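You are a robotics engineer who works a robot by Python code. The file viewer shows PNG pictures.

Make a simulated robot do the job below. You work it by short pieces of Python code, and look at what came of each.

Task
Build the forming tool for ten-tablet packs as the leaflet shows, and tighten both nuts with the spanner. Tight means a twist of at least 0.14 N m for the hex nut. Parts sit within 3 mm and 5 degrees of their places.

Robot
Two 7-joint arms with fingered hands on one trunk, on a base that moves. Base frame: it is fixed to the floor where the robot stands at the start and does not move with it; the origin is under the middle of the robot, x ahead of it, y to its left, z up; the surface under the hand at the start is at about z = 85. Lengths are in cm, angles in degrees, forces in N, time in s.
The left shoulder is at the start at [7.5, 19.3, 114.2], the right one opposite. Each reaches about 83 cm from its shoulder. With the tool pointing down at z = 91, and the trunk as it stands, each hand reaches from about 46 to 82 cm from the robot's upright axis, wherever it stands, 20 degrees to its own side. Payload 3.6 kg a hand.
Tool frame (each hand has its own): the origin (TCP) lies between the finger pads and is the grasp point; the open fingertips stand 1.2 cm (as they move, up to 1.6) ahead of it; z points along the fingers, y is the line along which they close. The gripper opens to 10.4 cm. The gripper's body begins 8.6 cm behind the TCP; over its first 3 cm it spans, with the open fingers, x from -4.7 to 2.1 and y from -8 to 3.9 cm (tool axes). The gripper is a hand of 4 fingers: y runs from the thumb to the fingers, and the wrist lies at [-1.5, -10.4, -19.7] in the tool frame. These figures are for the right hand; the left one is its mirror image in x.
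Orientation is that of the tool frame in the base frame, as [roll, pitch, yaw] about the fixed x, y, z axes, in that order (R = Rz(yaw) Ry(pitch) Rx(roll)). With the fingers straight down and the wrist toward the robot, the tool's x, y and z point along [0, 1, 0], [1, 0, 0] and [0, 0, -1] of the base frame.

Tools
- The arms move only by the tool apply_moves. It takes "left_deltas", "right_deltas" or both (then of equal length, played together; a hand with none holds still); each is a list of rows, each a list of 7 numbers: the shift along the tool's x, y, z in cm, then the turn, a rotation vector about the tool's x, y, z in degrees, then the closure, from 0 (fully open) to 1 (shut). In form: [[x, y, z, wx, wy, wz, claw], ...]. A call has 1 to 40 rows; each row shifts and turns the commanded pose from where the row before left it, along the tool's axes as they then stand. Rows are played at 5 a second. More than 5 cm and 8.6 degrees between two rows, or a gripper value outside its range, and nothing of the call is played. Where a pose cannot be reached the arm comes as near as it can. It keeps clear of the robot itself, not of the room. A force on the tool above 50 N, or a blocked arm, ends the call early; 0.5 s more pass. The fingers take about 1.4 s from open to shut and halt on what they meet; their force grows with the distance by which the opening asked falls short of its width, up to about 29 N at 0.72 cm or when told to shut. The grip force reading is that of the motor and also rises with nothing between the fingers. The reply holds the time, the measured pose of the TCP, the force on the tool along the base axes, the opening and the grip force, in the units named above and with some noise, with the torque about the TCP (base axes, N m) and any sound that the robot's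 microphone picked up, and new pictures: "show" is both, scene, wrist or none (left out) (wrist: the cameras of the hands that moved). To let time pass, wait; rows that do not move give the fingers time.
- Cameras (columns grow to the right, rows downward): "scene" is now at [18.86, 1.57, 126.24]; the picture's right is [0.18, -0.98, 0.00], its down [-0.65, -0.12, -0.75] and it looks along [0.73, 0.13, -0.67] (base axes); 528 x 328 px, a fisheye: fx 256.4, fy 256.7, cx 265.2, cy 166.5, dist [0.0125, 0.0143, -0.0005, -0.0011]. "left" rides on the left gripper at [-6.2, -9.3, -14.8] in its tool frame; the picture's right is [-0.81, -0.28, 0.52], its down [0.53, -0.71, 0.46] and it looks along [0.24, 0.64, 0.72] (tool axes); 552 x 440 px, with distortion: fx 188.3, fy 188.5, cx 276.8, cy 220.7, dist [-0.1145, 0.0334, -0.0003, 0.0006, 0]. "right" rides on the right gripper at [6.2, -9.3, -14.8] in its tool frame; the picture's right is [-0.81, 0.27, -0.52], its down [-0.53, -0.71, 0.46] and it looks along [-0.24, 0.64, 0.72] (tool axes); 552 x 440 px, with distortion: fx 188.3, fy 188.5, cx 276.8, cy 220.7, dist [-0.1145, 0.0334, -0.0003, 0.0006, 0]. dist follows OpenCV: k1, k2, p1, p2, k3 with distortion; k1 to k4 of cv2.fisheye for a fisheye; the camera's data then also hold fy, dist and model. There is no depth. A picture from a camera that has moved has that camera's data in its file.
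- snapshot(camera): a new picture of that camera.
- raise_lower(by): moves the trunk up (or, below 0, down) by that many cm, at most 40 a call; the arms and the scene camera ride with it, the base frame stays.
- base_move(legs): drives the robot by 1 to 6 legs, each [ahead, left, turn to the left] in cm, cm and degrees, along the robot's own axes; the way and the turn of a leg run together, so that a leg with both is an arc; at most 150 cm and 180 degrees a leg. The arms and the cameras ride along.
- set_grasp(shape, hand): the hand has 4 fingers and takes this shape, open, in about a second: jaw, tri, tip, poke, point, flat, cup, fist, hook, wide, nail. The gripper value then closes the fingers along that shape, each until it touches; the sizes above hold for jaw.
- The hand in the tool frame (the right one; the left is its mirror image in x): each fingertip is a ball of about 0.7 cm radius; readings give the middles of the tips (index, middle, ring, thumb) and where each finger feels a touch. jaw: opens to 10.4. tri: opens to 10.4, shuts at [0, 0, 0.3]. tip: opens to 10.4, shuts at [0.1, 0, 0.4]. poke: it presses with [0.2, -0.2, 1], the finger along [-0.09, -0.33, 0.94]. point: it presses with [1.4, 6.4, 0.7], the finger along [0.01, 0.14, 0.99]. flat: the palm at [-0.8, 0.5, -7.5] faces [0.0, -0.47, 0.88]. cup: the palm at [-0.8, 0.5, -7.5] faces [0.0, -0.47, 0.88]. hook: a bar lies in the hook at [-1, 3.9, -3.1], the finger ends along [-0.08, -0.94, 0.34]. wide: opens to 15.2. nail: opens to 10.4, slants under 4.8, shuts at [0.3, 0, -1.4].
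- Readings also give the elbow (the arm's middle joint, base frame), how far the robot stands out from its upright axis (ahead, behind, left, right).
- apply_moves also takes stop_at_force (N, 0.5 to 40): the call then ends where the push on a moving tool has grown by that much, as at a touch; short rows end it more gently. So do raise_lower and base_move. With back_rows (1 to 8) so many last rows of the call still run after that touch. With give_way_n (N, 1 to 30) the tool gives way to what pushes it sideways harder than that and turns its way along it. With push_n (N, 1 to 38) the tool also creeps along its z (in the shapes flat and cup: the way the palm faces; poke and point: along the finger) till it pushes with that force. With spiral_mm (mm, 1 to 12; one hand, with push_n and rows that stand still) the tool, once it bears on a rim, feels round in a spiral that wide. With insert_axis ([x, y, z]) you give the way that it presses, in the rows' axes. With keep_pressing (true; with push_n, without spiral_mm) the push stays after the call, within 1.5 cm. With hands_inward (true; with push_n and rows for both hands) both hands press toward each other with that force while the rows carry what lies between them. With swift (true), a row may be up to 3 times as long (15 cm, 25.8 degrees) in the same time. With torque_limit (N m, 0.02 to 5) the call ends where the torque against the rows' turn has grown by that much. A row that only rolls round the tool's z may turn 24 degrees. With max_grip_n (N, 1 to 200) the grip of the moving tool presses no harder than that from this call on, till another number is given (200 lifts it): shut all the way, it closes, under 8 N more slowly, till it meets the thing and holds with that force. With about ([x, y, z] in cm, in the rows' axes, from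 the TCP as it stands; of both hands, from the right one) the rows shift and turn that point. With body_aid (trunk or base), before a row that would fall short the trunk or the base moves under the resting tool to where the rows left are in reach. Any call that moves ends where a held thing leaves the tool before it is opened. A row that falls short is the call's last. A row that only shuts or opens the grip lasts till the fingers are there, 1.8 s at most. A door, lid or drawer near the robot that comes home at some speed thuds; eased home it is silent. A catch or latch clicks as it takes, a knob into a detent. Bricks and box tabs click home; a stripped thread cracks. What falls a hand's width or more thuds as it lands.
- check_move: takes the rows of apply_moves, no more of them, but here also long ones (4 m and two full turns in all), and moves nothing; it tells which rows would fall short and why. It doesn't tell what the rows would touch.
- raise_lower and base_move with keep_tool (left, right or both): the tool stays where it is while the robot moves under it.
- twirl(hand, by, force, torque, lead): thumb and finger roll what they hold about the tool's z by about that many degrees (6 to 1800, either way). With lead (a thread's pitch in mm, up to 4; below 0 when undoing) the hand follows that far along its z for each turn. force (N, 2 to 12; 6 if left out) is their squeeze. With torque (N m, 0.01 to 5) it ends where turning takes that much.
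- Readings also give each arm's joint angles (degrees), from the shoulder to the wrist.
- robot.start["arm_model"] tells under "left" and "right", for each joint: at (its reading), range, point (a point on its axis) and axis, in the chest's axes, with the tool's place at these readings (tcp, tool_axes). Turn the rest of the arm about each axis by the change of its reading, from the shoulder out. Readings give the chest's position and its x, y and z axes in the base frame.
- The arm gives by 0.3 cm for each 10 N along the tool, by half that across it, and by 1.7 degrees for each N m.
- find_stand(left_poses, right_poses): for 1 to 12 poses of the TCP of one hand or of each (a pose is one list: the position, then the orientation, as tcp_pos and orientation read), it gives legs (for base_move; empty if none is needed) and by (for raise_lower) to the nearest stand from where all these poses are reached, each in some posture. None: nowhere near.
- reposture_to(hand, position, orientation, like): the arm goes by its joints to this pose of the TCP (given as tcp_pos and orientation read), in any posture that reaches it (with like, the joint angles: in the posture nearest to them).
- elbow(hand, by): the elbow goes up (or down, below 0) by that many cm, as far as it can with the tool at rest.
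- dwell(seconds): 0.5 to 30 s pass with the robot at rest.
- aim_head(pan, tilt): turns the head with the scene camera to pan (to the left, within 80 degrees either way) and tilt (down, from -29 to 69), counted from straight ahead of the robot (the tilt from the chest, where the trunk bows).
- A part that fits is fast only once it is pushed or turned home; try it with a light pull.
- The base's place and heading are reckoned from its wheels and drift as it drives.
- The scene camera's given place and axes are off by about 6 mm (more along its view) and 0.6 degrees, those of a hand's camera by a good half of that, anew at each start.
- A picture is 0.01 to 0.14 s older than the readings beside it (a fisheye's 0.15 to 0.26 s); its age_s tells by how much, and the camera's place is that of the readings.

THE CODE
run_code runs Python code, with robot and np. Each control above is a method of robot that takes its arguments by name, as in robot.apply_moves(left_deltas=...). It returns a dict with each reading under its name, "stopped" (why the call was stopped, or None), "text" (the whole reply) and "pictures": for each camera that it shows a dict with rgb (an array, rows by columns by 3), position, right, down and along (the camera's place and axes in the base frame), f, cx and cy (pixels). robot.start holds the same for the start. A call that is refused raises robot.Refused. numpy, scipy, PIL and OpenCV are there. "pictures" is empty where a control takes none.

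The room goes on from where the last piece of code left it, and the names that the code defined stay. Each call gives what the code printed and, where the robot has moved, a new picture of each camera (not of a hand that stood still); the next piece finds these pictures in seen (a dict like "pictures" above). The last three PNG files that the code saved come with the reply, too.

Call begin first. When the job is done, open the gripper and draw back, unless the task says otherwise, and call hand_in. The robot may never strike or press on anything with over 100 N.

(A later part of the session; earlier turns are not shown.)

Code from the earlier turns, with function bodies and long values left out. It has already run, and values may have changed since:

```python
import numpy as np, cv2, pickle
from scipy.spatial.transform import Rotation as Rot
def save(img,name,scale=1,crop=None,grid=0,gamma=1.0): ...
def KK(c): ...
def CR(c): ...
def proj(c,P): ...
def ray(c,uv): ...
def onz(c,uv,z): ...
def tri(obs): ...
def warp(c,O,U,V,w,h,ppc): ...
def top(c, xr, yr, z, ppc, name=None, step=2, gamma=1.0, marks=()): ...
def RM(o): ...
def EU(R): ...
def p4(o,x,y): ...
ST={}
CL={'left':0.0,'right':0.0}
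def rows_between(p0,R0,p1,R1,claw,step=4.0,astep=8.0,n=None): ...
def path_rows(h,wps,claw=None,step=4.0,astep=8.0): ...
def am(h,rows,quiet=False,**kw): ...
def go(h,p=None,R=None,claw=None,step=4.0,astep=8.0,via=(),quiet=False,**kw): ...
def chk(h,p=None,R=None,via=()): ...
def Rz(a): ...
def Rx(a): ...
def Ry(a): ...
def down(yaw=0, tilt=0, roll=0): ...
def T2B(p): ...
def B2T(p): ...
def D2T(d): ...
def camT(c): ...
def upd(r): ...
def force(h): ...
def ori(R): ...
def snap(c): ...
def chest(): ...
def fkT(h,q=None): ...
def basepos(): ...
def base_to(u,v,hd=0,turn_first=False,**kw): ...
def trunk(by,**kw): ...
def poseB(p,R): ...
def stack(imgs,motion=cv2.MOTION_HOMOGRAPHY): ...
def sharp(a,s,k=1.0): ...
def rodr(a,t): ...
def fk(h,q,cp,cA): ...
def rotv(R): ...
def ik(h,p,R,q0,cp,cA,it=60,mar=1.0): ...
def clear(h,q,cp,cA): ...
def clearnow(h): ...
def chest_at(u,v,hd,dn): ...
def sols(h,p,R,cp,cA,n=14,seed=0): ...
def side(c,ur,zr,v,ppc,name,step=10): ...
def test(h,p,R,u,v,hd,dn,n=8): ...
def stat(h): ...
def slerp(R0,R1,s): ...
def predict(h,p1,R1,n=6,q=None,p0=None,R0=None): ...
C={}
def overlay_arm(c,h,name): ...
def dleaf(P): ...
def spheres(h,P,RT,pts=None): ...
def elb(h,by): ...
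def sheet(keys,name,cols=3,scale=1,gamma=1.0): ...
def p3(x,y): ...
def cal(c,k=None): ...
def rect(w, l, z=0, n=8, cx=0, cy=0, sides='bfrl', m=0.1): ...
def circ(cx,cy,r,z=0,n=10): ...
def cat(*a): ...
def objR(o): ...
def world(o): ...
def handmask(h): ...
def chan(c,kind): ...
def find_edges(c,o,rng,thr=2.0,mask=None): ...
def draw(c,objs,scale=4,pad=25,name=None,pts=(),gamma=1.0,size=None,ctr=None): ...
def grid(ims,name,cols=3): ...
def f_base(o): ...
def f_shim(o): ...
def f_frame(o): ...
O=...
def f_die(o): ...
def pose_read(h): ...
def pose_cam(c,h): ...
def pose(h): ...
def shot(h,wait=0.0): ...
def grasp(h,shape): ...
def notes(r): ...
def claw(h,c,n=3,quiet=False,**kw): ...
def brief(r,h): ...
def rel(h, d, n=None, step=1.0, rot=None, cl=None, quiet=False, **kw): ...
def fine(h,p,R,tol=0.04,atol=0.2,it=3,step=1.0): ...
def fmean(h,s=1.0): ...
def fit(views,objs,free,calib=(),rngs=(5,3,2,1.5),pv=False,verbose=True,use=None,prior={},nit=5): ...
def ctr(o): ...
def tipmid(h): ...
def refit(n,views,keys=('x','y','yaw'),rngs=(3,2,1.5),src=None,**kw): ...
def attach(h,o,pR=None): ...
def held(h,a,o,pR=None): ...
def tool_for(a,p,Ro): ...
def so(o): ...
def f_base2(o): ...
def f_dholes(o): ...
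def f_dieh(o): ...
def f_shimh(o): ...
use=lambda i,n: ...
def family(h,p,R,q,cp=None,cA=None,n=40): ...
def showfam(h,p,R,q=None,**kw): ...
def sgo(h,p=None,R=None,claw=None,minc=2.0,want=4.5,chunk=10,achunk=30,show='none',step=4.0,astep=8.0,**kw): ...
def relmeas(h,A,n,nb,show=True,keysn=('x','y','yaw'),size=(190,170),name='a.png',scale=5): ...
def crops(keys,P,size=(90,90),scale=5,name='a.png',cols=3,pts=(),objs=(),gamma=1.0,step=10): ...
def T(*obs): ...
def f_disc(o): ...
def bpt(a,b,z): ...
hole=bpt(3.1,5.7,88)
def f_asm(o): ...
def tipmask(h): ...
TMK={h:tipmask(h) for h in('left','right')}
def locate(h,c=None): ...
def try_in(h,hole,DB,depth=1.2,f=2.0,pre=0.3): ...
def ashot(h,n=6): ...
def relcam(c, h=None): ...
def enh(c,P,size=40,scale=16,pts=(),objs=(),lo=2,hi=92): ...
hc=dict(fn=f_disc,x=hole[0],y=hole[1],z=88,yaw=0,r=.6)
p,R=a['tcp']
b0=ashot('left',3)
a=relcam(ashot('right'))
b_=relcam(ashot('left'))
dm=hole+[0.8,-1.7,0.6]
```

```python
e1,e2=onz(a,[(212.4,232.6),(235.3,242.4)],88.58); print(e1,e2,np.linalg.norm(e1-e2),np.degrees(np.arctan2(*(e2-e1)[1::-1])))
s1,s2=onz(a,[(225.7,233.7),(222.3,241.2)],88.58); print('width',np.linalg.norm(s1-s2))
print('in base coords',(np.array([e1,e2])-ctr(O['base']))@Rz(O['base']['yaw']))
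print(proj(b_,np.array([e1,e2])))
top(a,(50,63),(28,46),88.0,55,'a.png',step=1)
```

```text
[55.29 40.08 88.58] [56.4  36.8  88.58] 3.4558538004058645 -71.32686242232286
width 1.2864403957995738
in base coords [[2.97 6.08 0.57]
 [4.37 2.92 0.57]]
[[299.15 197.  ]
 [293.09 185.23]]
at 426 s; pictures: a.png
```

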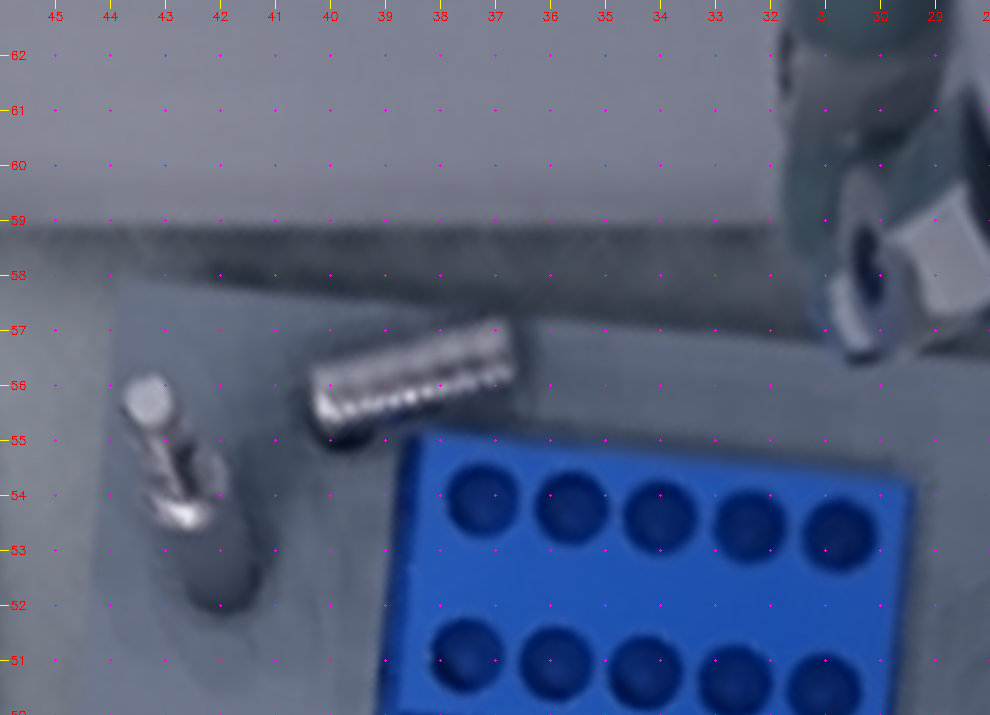

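```python
sgo('left',[50,60,99],down(-70,10))
sgo('right',[48,40,106],down(0))
grasp('right','nail'); claw('right',.78,n=6,max_grip_n=5)
a=ashot('right',2); b_=ashot('left',3); p,R=pose('right')
def toolview(c,p,R,ax,rng1,rng2,ppc=55,x0=0):
    # warp on a tool plane; ax='y': horizontal = -y..; vertical = z
    U=R[:,1] if ax=='y' else R[:,0]; Wn=R[:,0] if ax=='y' else R[:,1]
    img=np.ascontiguousarray(warp(cal(c),p+U*rng1[0]+R[:,2]*rng2[0]+Wn*x0,U,R[:,2],rng1[1]-rng1[0],rng2[1]-rng2[0],ppc))
    img=(255*(img/255.)**.75).astype(np.uint8)
    for s in range(int(np.ceil(rng1[0])),int(rng1[1])+1):
        cv2.putText(img,str(s),(int((s-rng1[0])*ppc)-5,14),0,.45,(255,0,0),1)
        for t in range(int(np.ceil(rng2[0])),int(rng2[1])+1): cv2.circle(img,(int((s-rng1[0])*ppc),int((t-rng2[0])*ppc)),1,(255,255,0),-1)
    for t in range(int(np.ceil(rng2[0])),int(rng2[1])+1): cv2.putText(img,str(t),(2,int((t-rng2[0])*ppc)+4),0,.45,(255,0,0),1)
    return img
print((b_['position']-p)@R)
i1=toolview(b_,p,R,'y',(-8,7),(-12,2))
grasp('right','tip'); claw('right',.78,n=6); b2=ashot('left',3)
i2=toolview(b2,p,R,'y',(-8,7),(-12,2))
grid([i1,i2],'a.png',2)
```

```text
left at [50.08 60.16 99.08] [-70.2   9.9   0.4] q [ 76.  42. -50.  65. 102. -71. -63.] clear 12.4 op 1.98 F [-0.3 -0.2  0.1]
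right at [ 48.06  39.84 106.12] [0.  0.1 0.2] q [ 115.   20. -100.   95.   59.  -74.   82.] clear 10.9 op 0.0 F [ 0.4 -0.6  0.2]
right claw 0.78 op 2.27 gf 0.0 tips [[0.16, 1.94, -1.35], [-0.94, -0.33, -4.65], [-2.4, -0.74, -5.53], [0.18, -1.97, -1.47]] F [-0.6 -0.1 -0.2] ['left_mean force: [0.06, -0.13, 0.01]', 'right_mean force: [-0.26, -0.06, 0.06]']
[29.16 -7.78 -5.77]
right claw 0.78 op 2.19 gf 0.0 tips [[0.04, 1.87, 0.41], [-0.88, -0.34, -4.66], [-2.4, -0.74, -5.53], [-0.04, -1.87, 0.3]] F [0.8 0.5 0.9] ['left_mean force: [-0.05, -0.09, 0.08]', 'right_mean force: [0.02, 0.06, -0.28]']
at 436 s; pictures: scene, right, left, a.png
```

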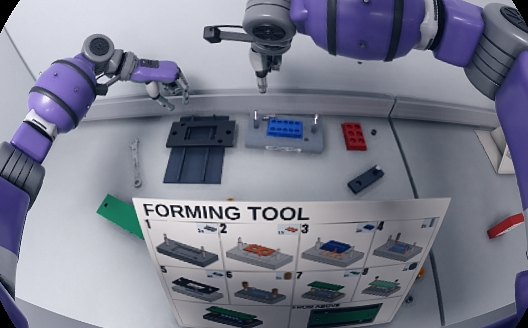

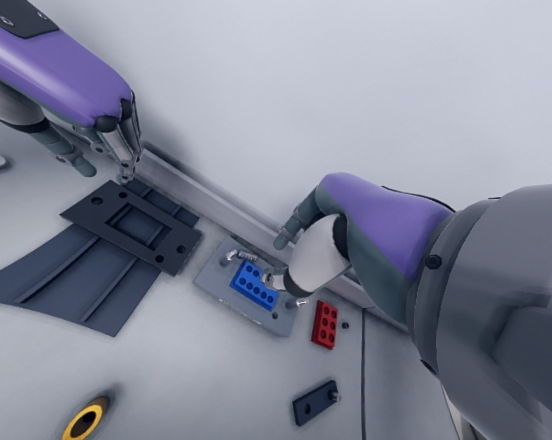

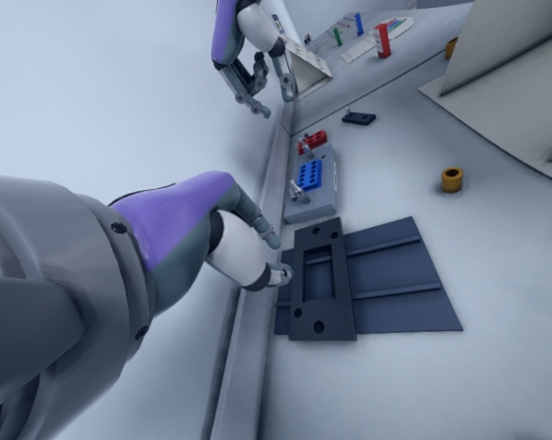

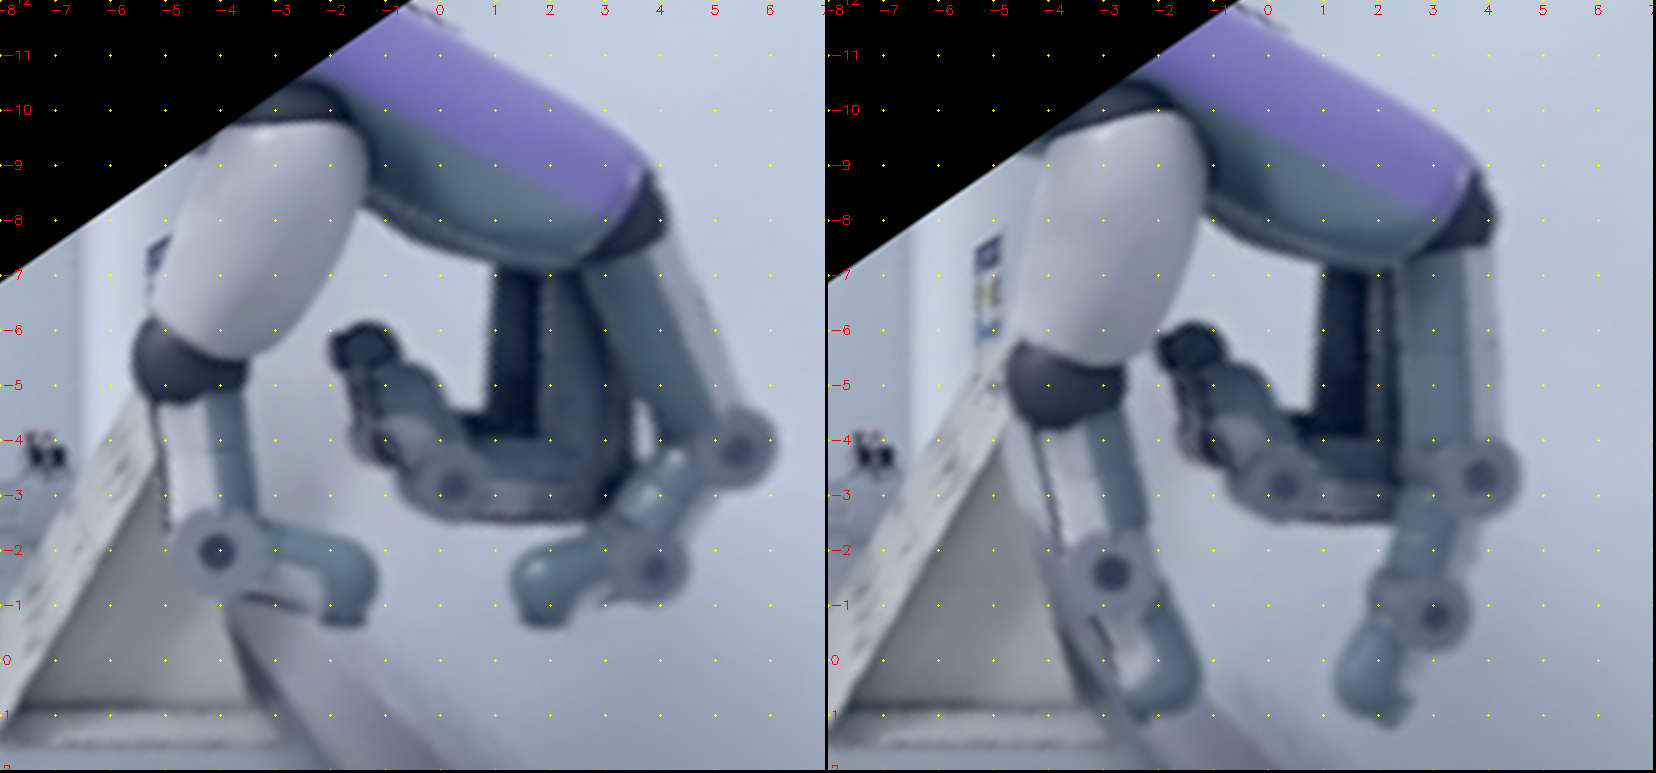

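```python
sgo('left',[50,62,101],down(-60))
claw('right',.815,n=4)
YB=O['base']['yaw']; RP=down(YB+12,0,25); TM=tipmid('right'); print(ST['right_opening'],TM)
gp=bpt(3.27,5.45,88.72); tgt=gp-RP@TM
sgo('right',[52,38,99],RP)
sgo('right',tgt+[0,0,7],RP)
sgo('right',tgt+[0,0,2.2],RP,chunk=2.5,step=1,stop_at_force=4)
a=relcam(ashot('right',3)); p,R=a['tcp']; d=tgt+[0,0,2.2]-p; print('err',d); 
b_=relcam(ashot('left',3)); tp=a['tips'][[0,3]]@R.T+p
crops([a,b_],gp+[0,0,1],size=(80,80),scale=9,cols=2,pts=np.vstack([tp,tp+d-[0,0,2.2],e1,e2]),gamma=.8)
```

```text
left at [ 50.    62.03 101.01] [-59.6  -0.   -0.1] q [ 81.  45. -54.  72.  92. -71. -43.] clear 13.7 op 1.98 F [ 0.2 -0.5 -0.3]
right claw 0.815 op 1.89 gf 0.1 tips [[0.13, 1.59, 0.44], [-0.88, -0.41, -4.71], [-2.4, -0.74, -5.53], [-0.06, -1.8, 0.35]] F [0.2 0.3 0.5] ['left_mean force: [-0.23, -0.12, 0.21]', 'right_mean force: [-0.16, 0.25, 0.07]']
1.89 [ 0.04 -0.1   0.4 ]
right at [52.1  37.85 98.99] [ 6.5  0.  24.8] q [100.  33. -96.  87.  62. -39.  70.] clear 6.3 op 1.88 F [ 0.6 -0.3  0.3]
right at [55.51 39.27 96.14] [ 7.   0.  24.9] q [ 109.   21. -120.   72.   79.  -22.   68.] clear 8.2 op 1.88 F [-0.5  0.3 -0.4]
right at [55.62 39.37 91.21] [ 6.5 -0.  24.9] q [ 103.   19. -119.   66.   74.  -19.   70.] clear 5.6 op 1.88 F [-0.5  0.5  0.2]
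n 54 med|res| 0.17 asm x=51.76(0.01) y=34.16(0.01)
err [ 0.03 -0.27  0.06]
n 60 med|res| 0.25 asm x=51.98(0.02) y=34.10(0.02)
at 444 s; pictures: scene, right, left, a.png
```

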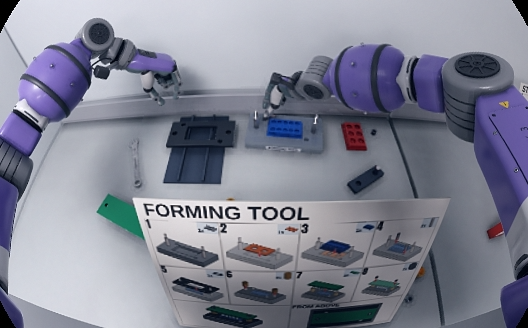

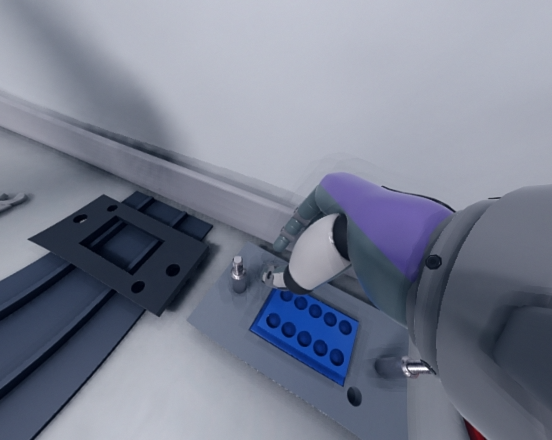

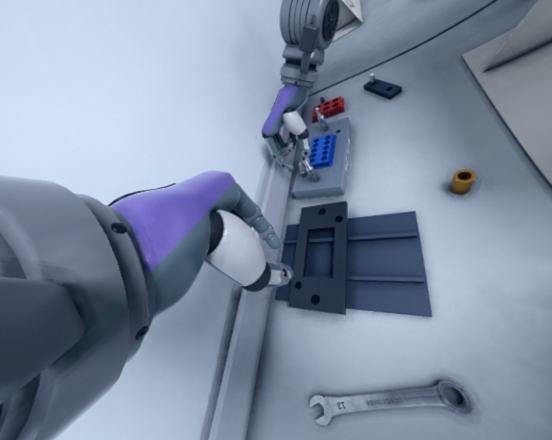

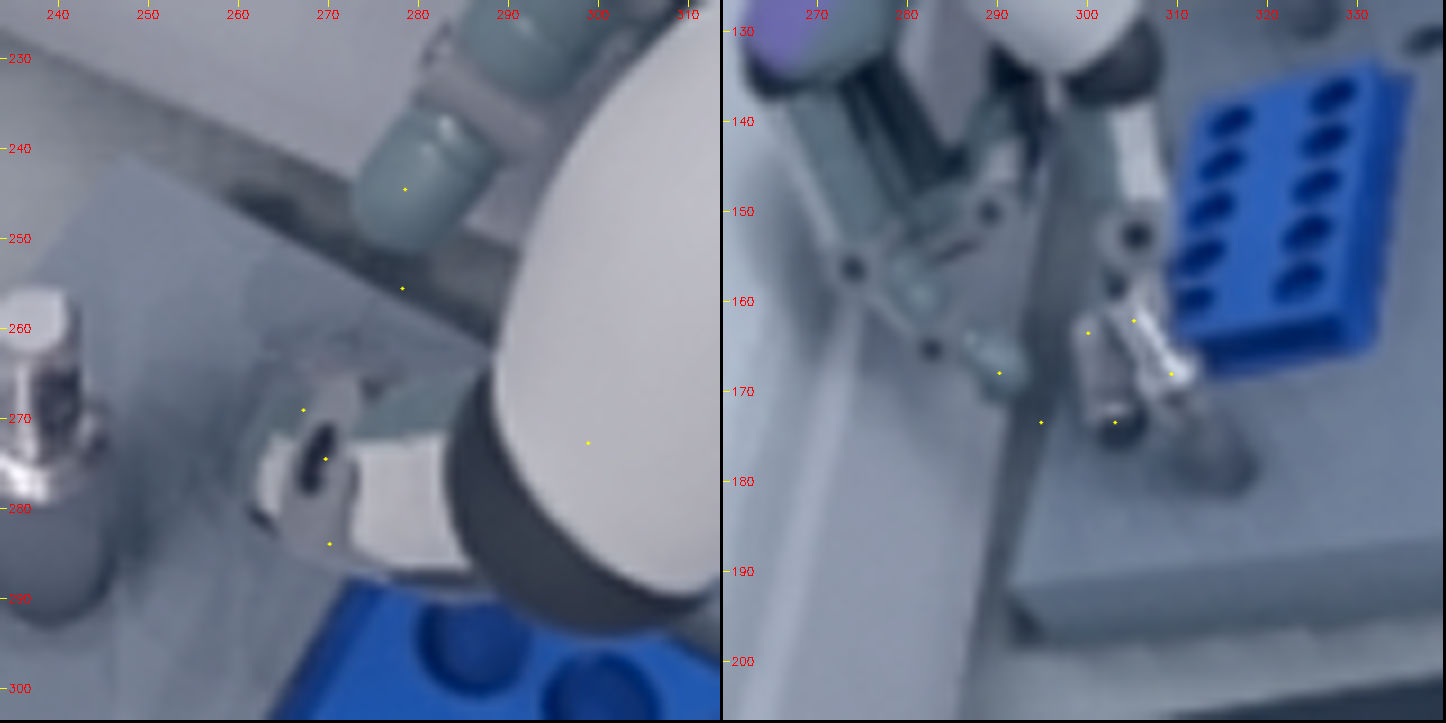

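```python
r=rel('right',[0.03,-0.22,-0.8],step=0.3,stop_at_force=2.5)
a=relcam(shot('right',.5)); p,R=a['tcp']; d=tgt-p; print('err',d)
r=rel('right',[d[0],d[1],0],n=1,quiet=True)
r=rel('right',[0,0,d[2]-0.3],step=0.12,stop_at_force=3)
a=relcam(ashot('right',3)); p,R=a['tcp']; tp=a['tips'][[0,3]]@R.T+p; print((tp-ctr(O['base']))@Rz(YB),fmean('right'),ST.get('right_touch'))
b_=relcam(ashot('left',3))
crops([a,b_],gp+[0,0,1],size=(70,70),scale=9,cols=2,pts=np.vstack([tp,e1,e2]),gamma=.8)
```

```text
t 444.9 right p [55.72 39.1  90.48] ytr [ 6.4 -0.1 24.9] F [-0.1 -0.7 -1. ] T [-0.03  0.01  0.01] op 1.88 gf 0.0 clr 5.2  []
n 54 med|res| 0.15 asm x=51.73(0.01) y=34.14(0.01)
err [-0.12 -0.07 -1.44]
t 448.9 right p [55.68 39.08 89.34] ytr [ 6.4  0.  24.9] F [0.6 0.8 0.2] T [ 0.02 -0.03 -0.02] op 2.16 gf 0.0 clr 4.8 STOP: stopped in row 13 (right hand): the force on the tool changed by as much as was asked; the commanded pose now lies on the row's line, as far along as the tool got ['right_touch: [-, -, -, [-0.68, -2.09, -0.05]]', "stopped in row 13 (right hand): the force on the tool changed by as much as was asked; the commanded pose now lies on the row's line, as far along as the tool got"]
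n 48 med|res| 0.26 asm x=51.80(0.01) y=34.07(0.01)
[[4.95 5.89 1.01]
 [1.61 5.09 1.18]] (array([-0.32,  0.  ,  0.2 ]), array([0.01, 0.06, 0.  ])) [None, None, None, [-0.6, -1.96, 0.78]]
n 57 med|res| 0.3 asm x=51.97(0.02) y=34.11(0.02)
at 450 s; pictures: scene, right, a.png
```

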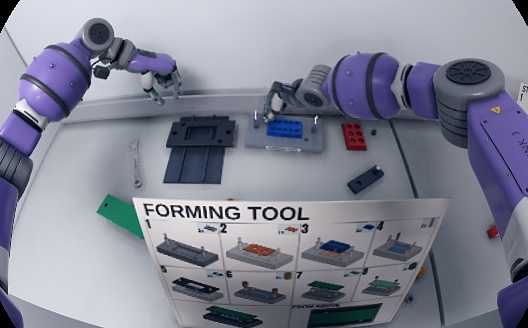

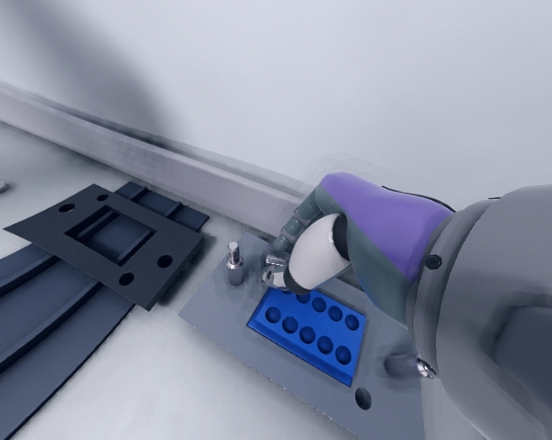

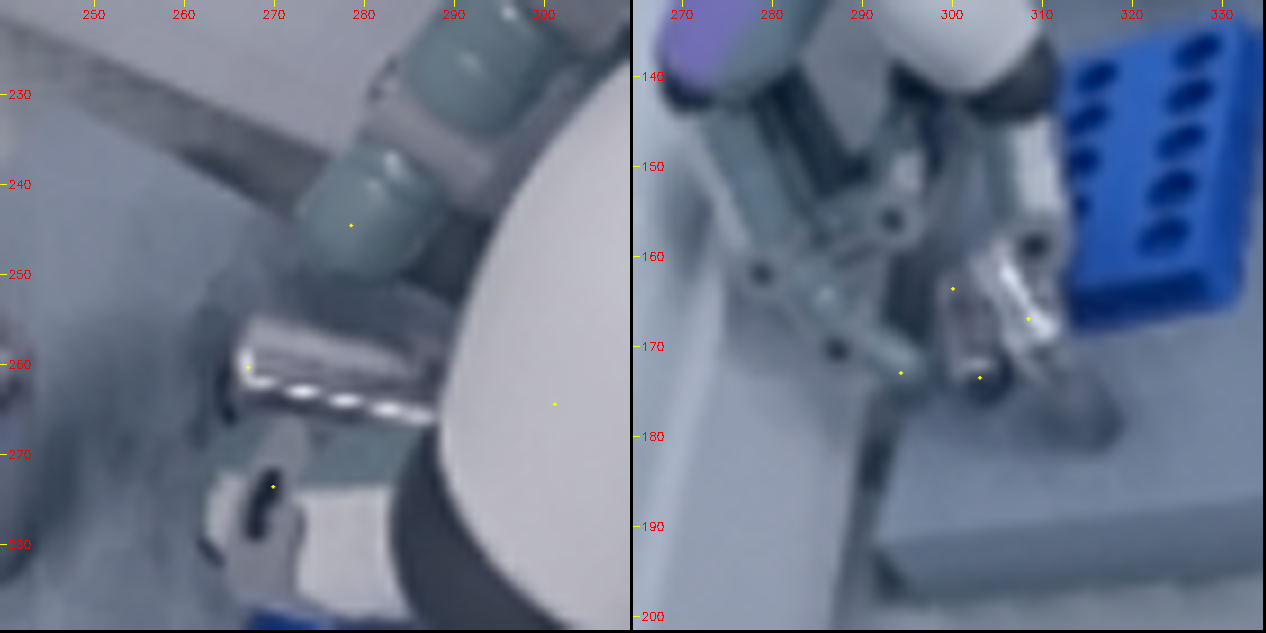

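```python
r=rel('right',[0,0.2,0.15],n=2,quiet=True)
r=rel('right',[0,0,-0.8],step=0.1,stop_at_force=3)
a=relcam(ashot('right',3)); p,R=a['tcp']; tp=a['tips'][[0,3]]@R.T+p; print((tp-ctr(O['base']))@Rz(YB),fmean('right'),ST.get('right_touch'))
b_=relcam(ashot('left',3))
crops([a,b_],gp+[0,0,1],size=(70,70),scale=9,cols=2,pts=np.vstack([tp,e1,e2]),gamma=.8)
```

```text
t 451.9 right p [55.63 39.33 89.24] ytr [ 6.4 -0.  24.8] F [-0.1  0.7 -0.1] T [-0.01 -0.01 -0.01] op 1.97 gf 0.1 clr 4.8 STOP: stopped in row 4 (right hand): the force on the tool changed by as much as was asked; the commanded pose now lies on the row's line, as far along as the tool got ["stopped in row 4 (right hand): the force on the tool changed by as much as was asked; the commanded pose now lies on the row's line, as far along as the tool got"]
n 49 med|res| 0.15 asm x=51.70(0.01) y=34.27(0.01)
[[5.   5.93 0.91]
 [1.65 5.14 0.95]] (array([ 0.13, -0.06, -0.1 ]), array([ 0.03, -0.  ,  0.03])) [None, None, None, [-0.95, -2.17, -0.03]]
n 57 med|res| 0.28 asm x=51.98(0.02) y=34.07(0.02)
at 453 s; pictures: scene, a.png
```

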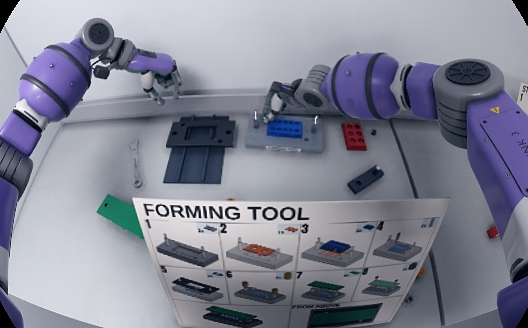

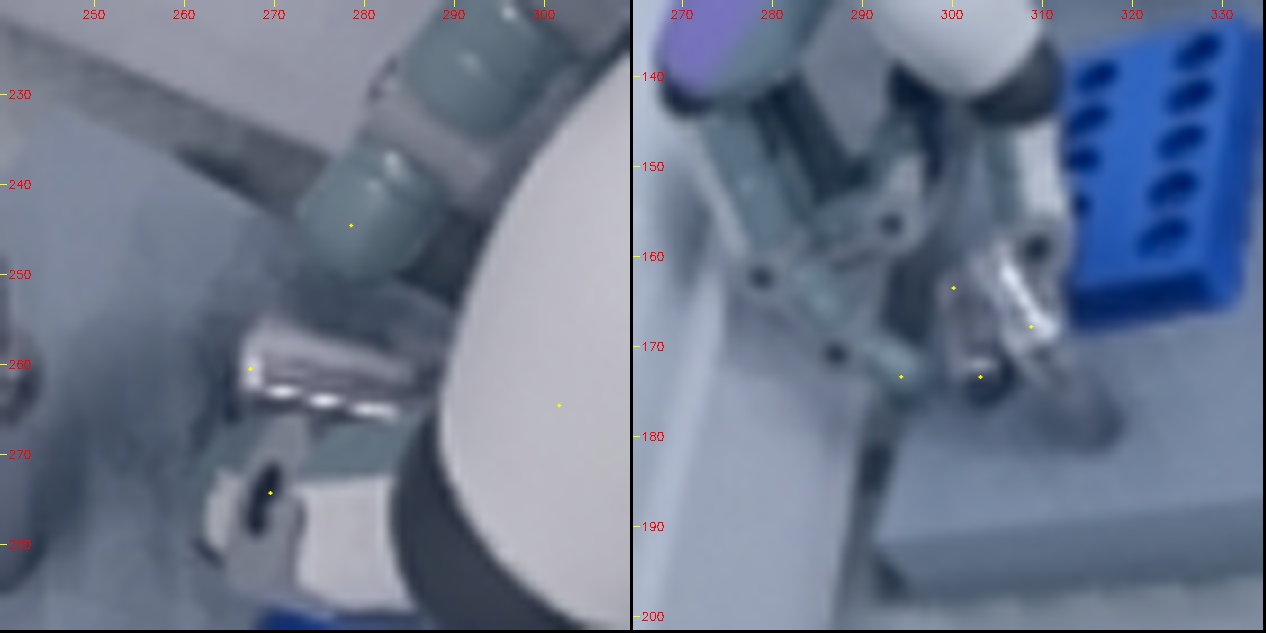

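```python
r=rel('right',[0,0,0.7],n=3,quiet=True)
RP=down(YB+4,0,22); gp=bpt(3.2,5.45,88.72); tgt=gp-RP@tipmid('right')
def fine_rel(h,tgt,R,tol=0.07,it=4):
    for i in range(it):
        c=shot(h,.5); c['mask']=TMK[h]; o=refit('asm',[c],('x','y'),rngs=(2.5,1.5),verbose=False); off=ctr(o)-ctr(O['asm'])
        p,R0=pose(h); d=np.asarray(tgt)+off-p; ang=np.linalg.norm(Rot.from_matrix(R0.T@R).as_rotvec(degrees=True))
        if (np.linalg.norm(d[:2])<tol and abs(d[2])<0.25 and ang<0.6) or i==it-1: break
        am(h,rows_between(p,R0,p+d*(1 if i==0 else 0.8),R,CL[h],0.6,2.0),quiet=True)
    print('fine_rel left over',d,'ang',round(ang,2),'its',i); return d
fine_rel('right',tgt+[0,0,1.2],RP)
r=rel('right',[0,0,-1.5],step=0.12,stop_at_force=3)
a=relcam(ashot('right',3)); p,R=a['tcp']; tp=a['tips'][[0,3]]@R.T+p; print((tp-ctr(O['base']))@Rz(YB),fmean('right'),ST.get('right_touch'))
b_=relcam(ashot('left',3))
crops([a,b_],gp+[0,0,1],size=(70,70),scale=9,cols=2,pts=np.vstack([tp,e1,e2]),gamma=.8)
```

```text
fine_rel left over [-0.07 -0.01  0.07] ang 0.12 its 1
t 459.0 right p [55.59 39.19 89.33] ytr [-1.4  0.  22.1] F [ 0.1 -0.5  0.6] T [-0.02  0.03  0.01] op 2.02 gf 0.1 clr 4.3 STOP: stopped in row 11 (right hand): the force on the tool changed by as much as was asked; the commanded pose now lies on the row's line, as far along as the tool got ["stopped in row 11 (right hand): the force on the tool changed by as much as was asked; the commanded pose now lies on the row's line, as far along as the tool got"]
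n 46 med|res| 0.2 asm x=51.80(0.01) y=34.09(0.01)
[[4.92 5.73 0.99]
 [1.49 5.4  1.03]] (array([-0.73,  0.29, -0.7 ]), array([-0.01,  0.01,  0.04])) [None, None, None, [-0.95, -2.17, -0.03]]
n 56 med|res| 0.31 asm x=51.97(0.02) y=34.08(0.02)
at 460 s; pictures: scene, right, a.png
```

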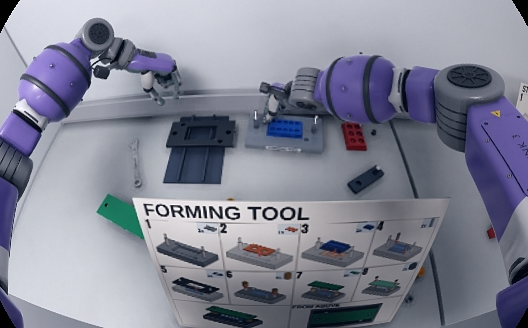

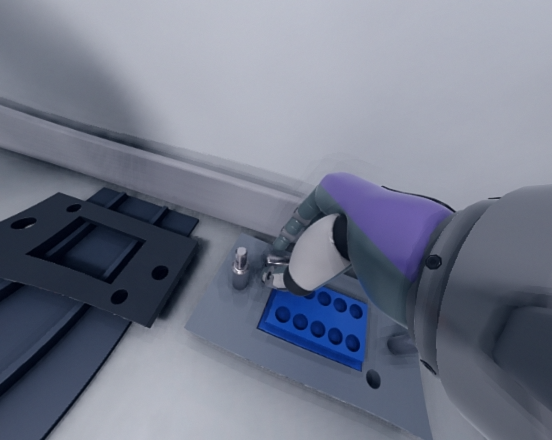

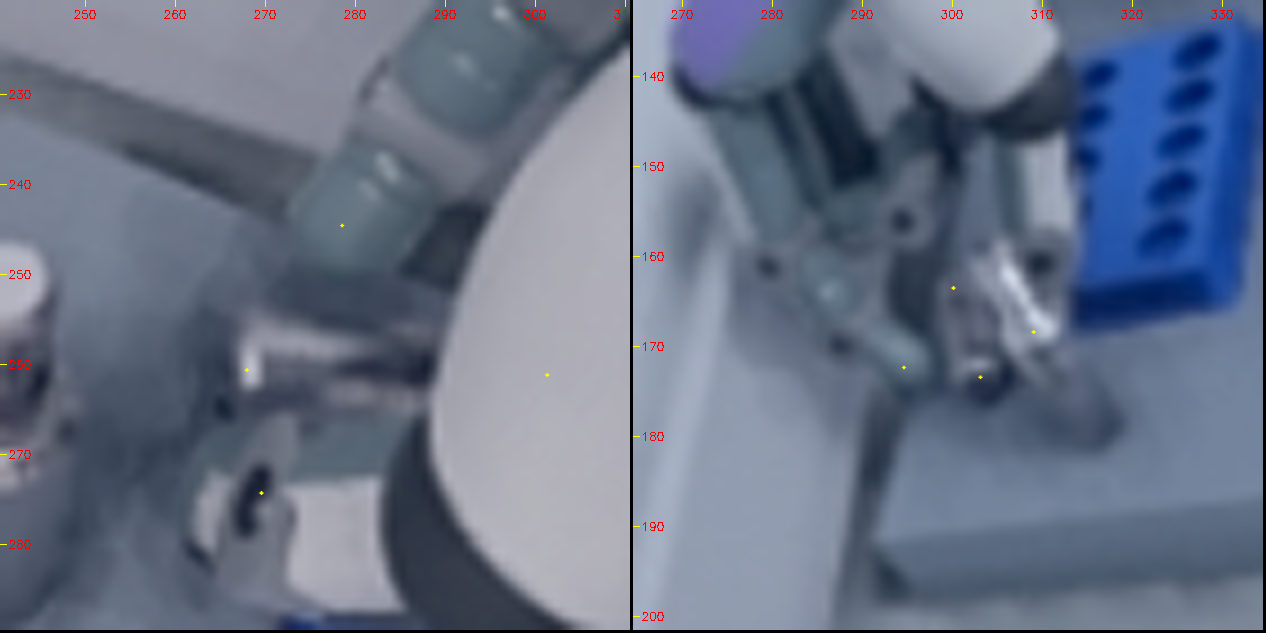

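```python
_upd=upd
def upd(r):
    if 'time' in r:
        for k in('left_touch','right_touch'): ST.pop(k,None)
    return _upd(r)
r=am('right',[[0,0,0,0,0,0,CL['right']]]*5,push_n=3)
r=am('right',[[0,0,0,0,0,0,1.0]]*6,push_n=3,max_grip_n=4)
print(ST['right_fingertips'])
a=shot('right')
r=rel('right',[0,0,0.55],step=0.15)
print(fmean('right',1.0),ST.get('right_touch'),ST['right_opening'])
a2=ashot('right',3); b_=ashot('left',3)
crops([a,a2,b_],gp+[0,0,1],size=(70,70),scale=8,cols=3,gamma=.8)
```

```text
t 461.2 right p [55.54 39.43 89.35] ytr [-1.4 -0.1 22.3] F [-0.6 -0.3  2.6] T [0.   0.06 0.01] op 2.03 gf 0.0 clr 4.3  ['left_mean force: [0.02, 0.02, 0.28]', 'right_mean force: [-0.44, -0.47, 2.97]', 'right_touch: [-, -, -, [-0.58, -1.91, 1.14]]']
t 463.2 right p [55.53 39.44 89.34] ytr [-1.4 -0.1 22.3] F [0.2 0.4 2.6] T [0.02 0.04 0.02] op 0.62 gf 3.7 clr 4.3  ['left_mean force: [-0.09, 0.11, -0.02]', 'right_mean force: [-0.17, 0.25, 3.07]', 'right_touch: [[-0.04, 0.68, 0.48], -, -, [-0.1, -0.71, 0.67]]']
[[0.05, 1.01, 0.35], [-0.77, -0.28, -5.5], [-2.44, -0.63, -6.17], [0.06, -1.13, 0.24]]
t 464.5 right p [55.46 39.32 89.73] ytr [-1.4 -0.  22.1] F [-0.8  1.2  1.9] T [ 0.01  0.01 -0.02] op 0.43 gf 2.9 clr 4.4  ['right_touch: [[-0.1, 0.39, 0.64], -, -, [-0.17, -0.31, 0.61]]']
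(array([-0.09,  0.28,  3.1 ]), array([-0.01, -0.  ,  0.  ])) [[-0.1, 0.3, 0.7], None, None, [-0.04, -0.18, 0.56]] 0.41
at 465 s; pictures: scene, right, a.png
```

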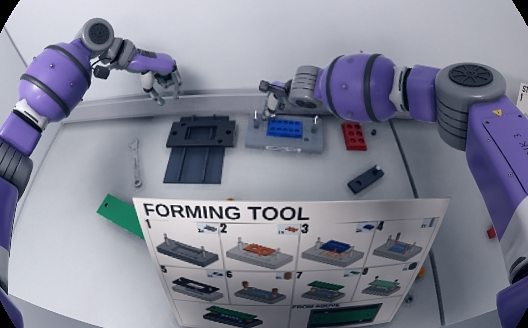

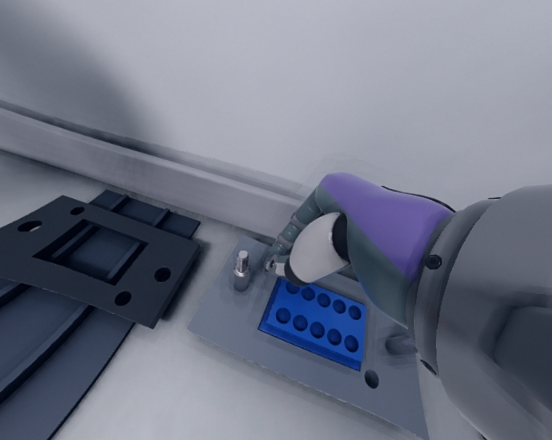

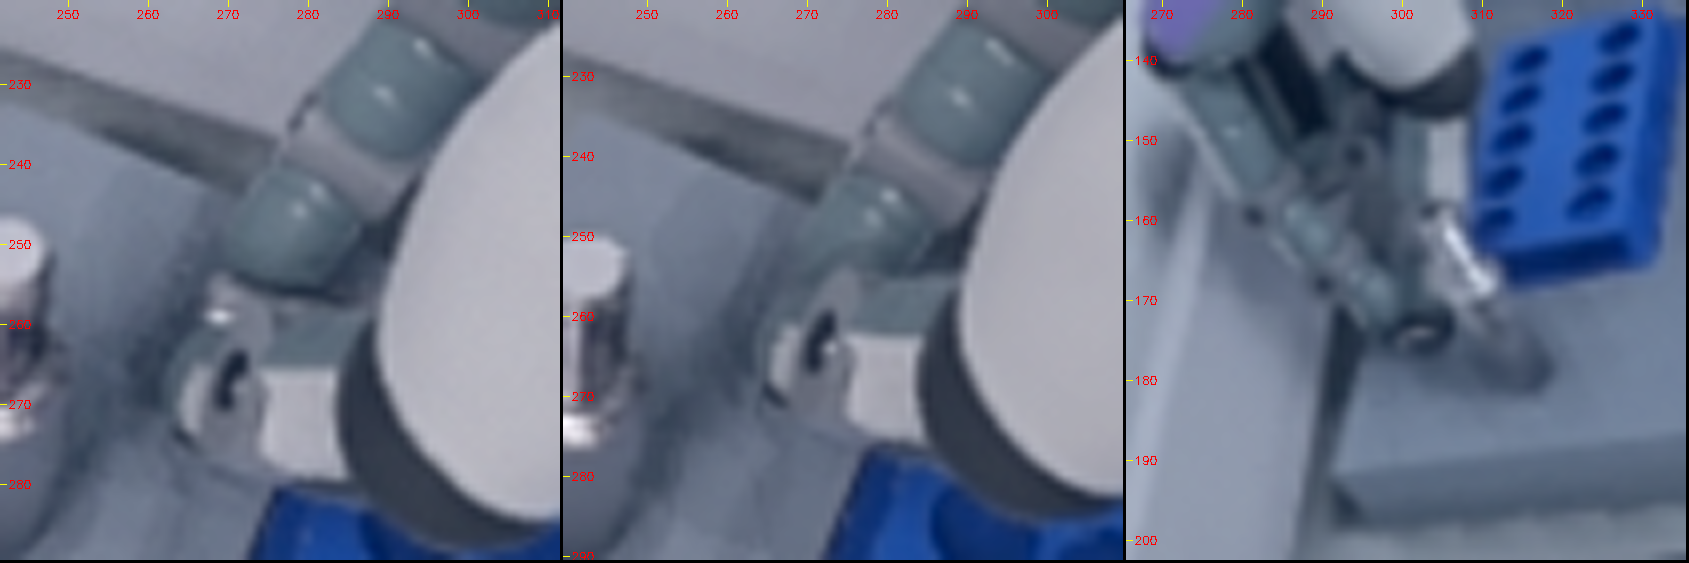

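```python
r=claw('right',.82,n=4)
r=rel('right',[0,0,3],step=0.5,quiet=True)
sgo('right',[54,37,98],down(5,0,10)); sgo('right',[53,33,97.5],down(10))
a=relcam(ashot('right',3)); C['r17']=a
i1=top(a,(50,62),(31,46),88.58,55,step=1)
b_=relcam(ashot('left',3)); i2=top(b_,(50,62),(31,46),88.58,55,step=1)
grid([i1,i2],'a.png',2)
# backsplash profile: warp several views onto planes u=const
ims=[]
for k in('l2','r1','l14','r9'):
    c=cal(C[k]); img=np.ascontiguousarray(warp(c,[60.9,36,100],[0,-1,0],[0,0,-1],8,17,40))
    for z in range(84,100,1): cv2.putText(img,str(z),(2,int((100-z)*40)+4),0,.45,(255,0,0),1)
    ims.append(img); print(k,c['position'])
grid(ims,'b.png',4)
```

```text
right claw 0.82 op 1.83 gf 0.1 tips [[-0.06, 1.56, 0.45], [-0.89, -0.35, -4.81], [-2.47, -0.7, -5.65], [-0.05, -1.71, 0.28]] F [-0.4 -0.7 -0.2] ['left_mean force: [0.12, -0.15, -0.12]', 'right_mean force: [0.1, 0.13, 0.79]']
right at [54.04 37.2  97.89] [5.1 0.1 9.7] q [ 114.   21. -118.   80.   65.  -40.   77.] clear 10.0 op 1.83 F [-1.1 -0.6 -0.7]
right at [52.97 32.88 97.69] [9.9 0.1 0.1] q [ 118.   24. -122.   85.   63.  -43.   72.] clear 11.1 op 1.83 F [-0.6 -0.4  1.4]
n 60 med|res| 0.07 asm x=51.76(0.01) y=34.18(0.01)
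n 60 med|res| 0.25 asm x=51.97(0.02) y=34.10(0.02)
l2 [ 38.62  39.85 114.81]
r1 [ 37.72  28.35 114.92]
l14 [ 31.79  47.84 109.35]
r9 [ 30.24  26.42 110.69]
at 471 s; pictures: scene, right, a.png, b.png
```

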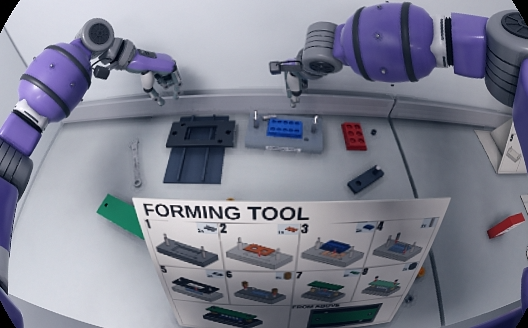

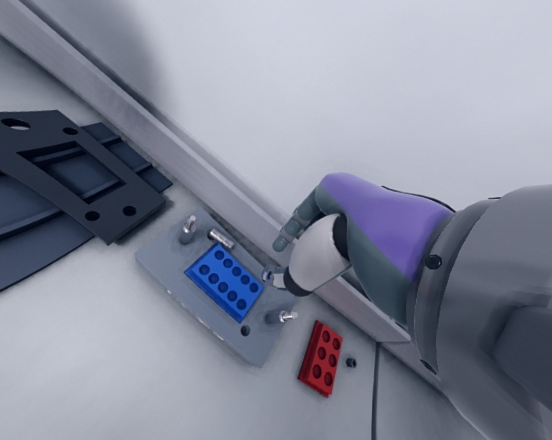

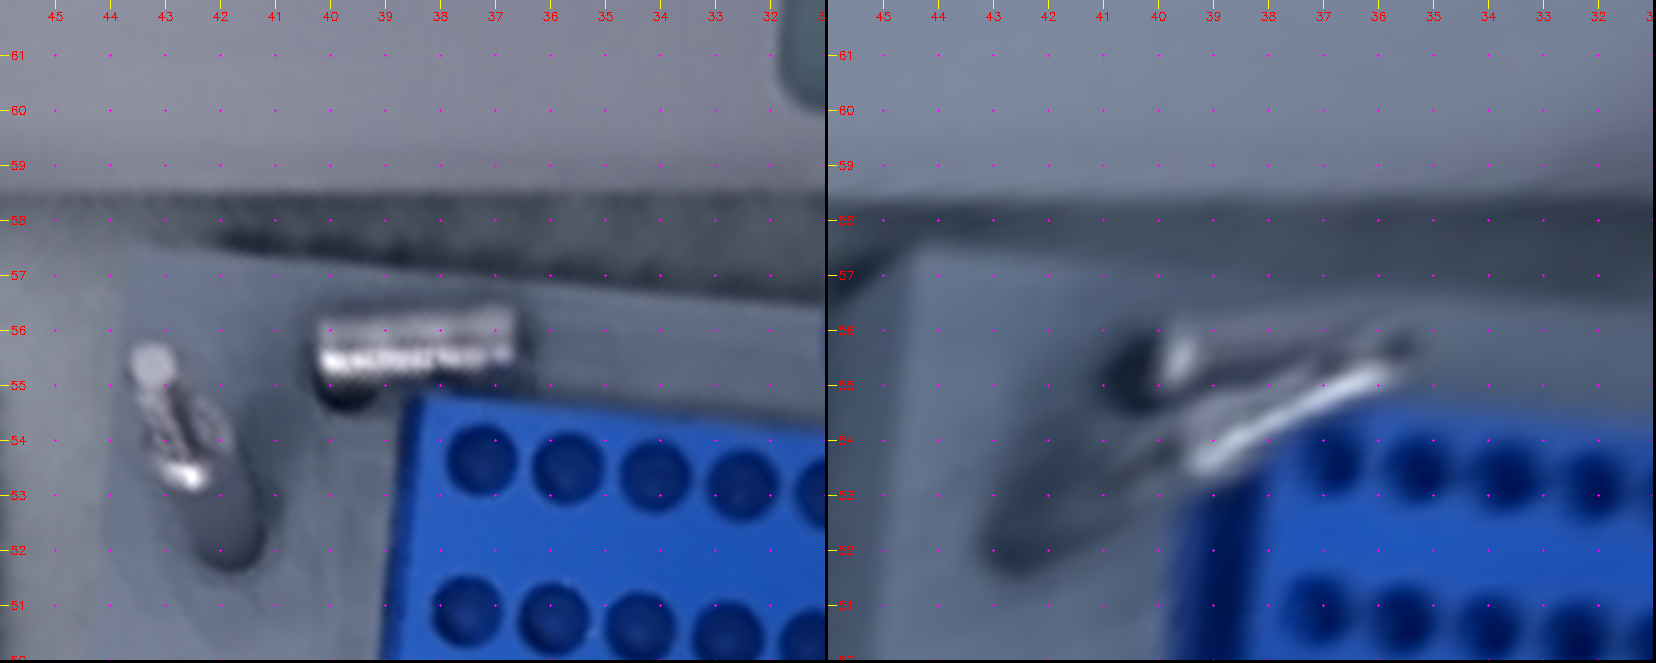

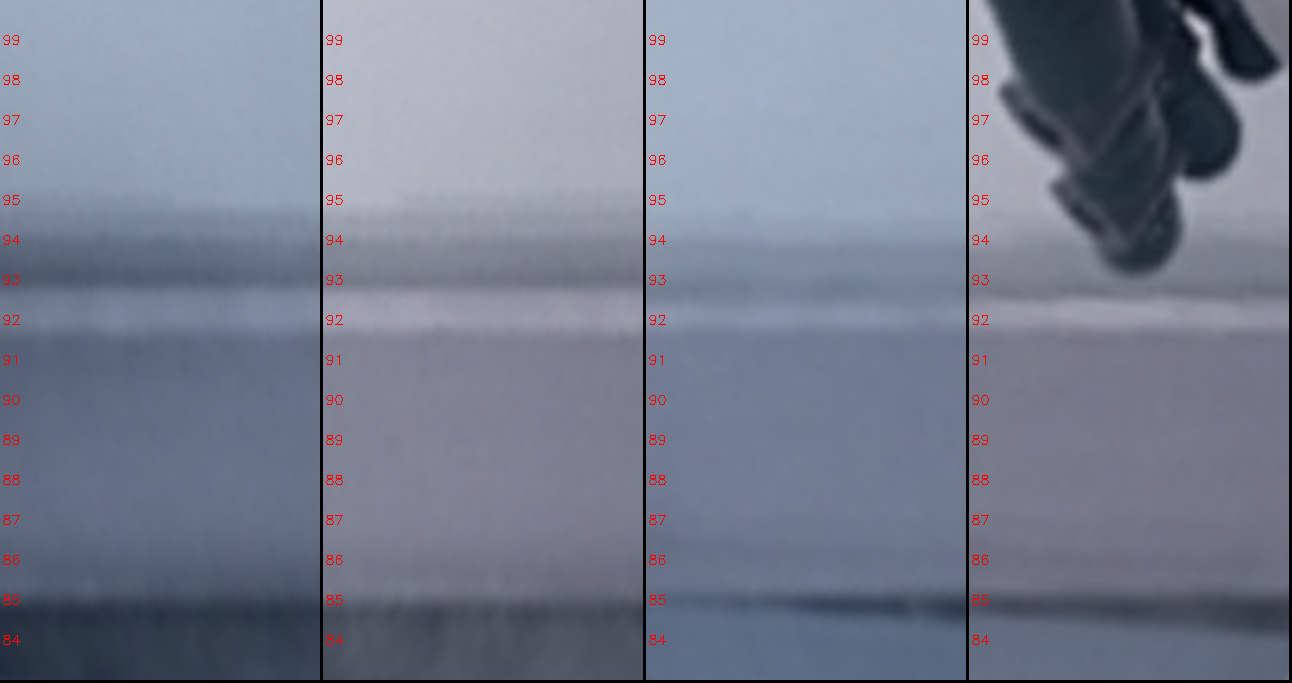

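```python
sgo('left',[50,60,99],down(-70,10))
sgo('right',[48,40,105],down(0))
grasp('right','poke'); claw('right',0.0,n=2)
b_=ashot('left',3); p,R=pose('right'); i1=toolview(b_,p,R,'y',(-8,7),(-12,2),ppc=45)
sgo('right',[46,38,105],down(80))
b_=ashot('left',3); p,R=pose('right'); print((b_['position']-p)@R); i2=toolview(b_,p,R,'x',(-7,8),(-12,2),ppc=45)
grasp('right','nail'); claw('right',.78,n=5); b_=ashot('left',3); i3=toolview(b_,p,R,'x',(-7,8),(-12,2),ppc=45,x0=-3)
grid([i1,i2],'a.png',2); grid([i3],'b.png',1)
grasp('right','poke')
```

```text
left at [50.14 60.03 99.05] [-69.7  10.1   0.2] q [ 76.  42. -49.  65. 102. -71. -62.] clear 12.3 op 1.98 F [ 0.3 -0.1 -1.1]
right at [ 48.    39.92 105.03] [ 0.  -0.3 -0. ] q [ 126.   16. -117.   94.   67.  -62.   89.] clear 14.0 op 1.83 F [ 0.1 -0.2  0.1]
right claw 0.0 op 0.01 gf 0.0 tips [[0.25, 0.08, 0.36], [-0.95, -0.39, -4.69], [-2.51, -0.72, -5.5], [0.57, -0.27, -4.12]] F [0.1 0.  0.1] ['left_mean force: [0.05, -0.07, -0.06]', 'right_mean force: [-0.18, 0.01, -0.13]']
right at [ 45.97  37.95 104.87] [80.  -0.5  0.3] q [111.  29. -99.  80. 116. -53. -37.] clear 9.8 op 0.01 F [ 0.3 -0.4  0.4]
[11.06 29.42 -7.31]
right claw 0.78 op 2.37 gf 0.0 tips [[0.38, 1.92, -1.38], [-0.95, -0.39, -4.69], [-2.51, -0.72, -5.5], [0.22, -1.93, -1.56]] F [-0.4  0.2 -0.2] ['left_mean force: [0.04, -0.14, 0.14]', 'right_mean force: [-0.04, 0.06, 0.0]']
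at 485 s; pictures: scene, right, left, a.png, b.png
```

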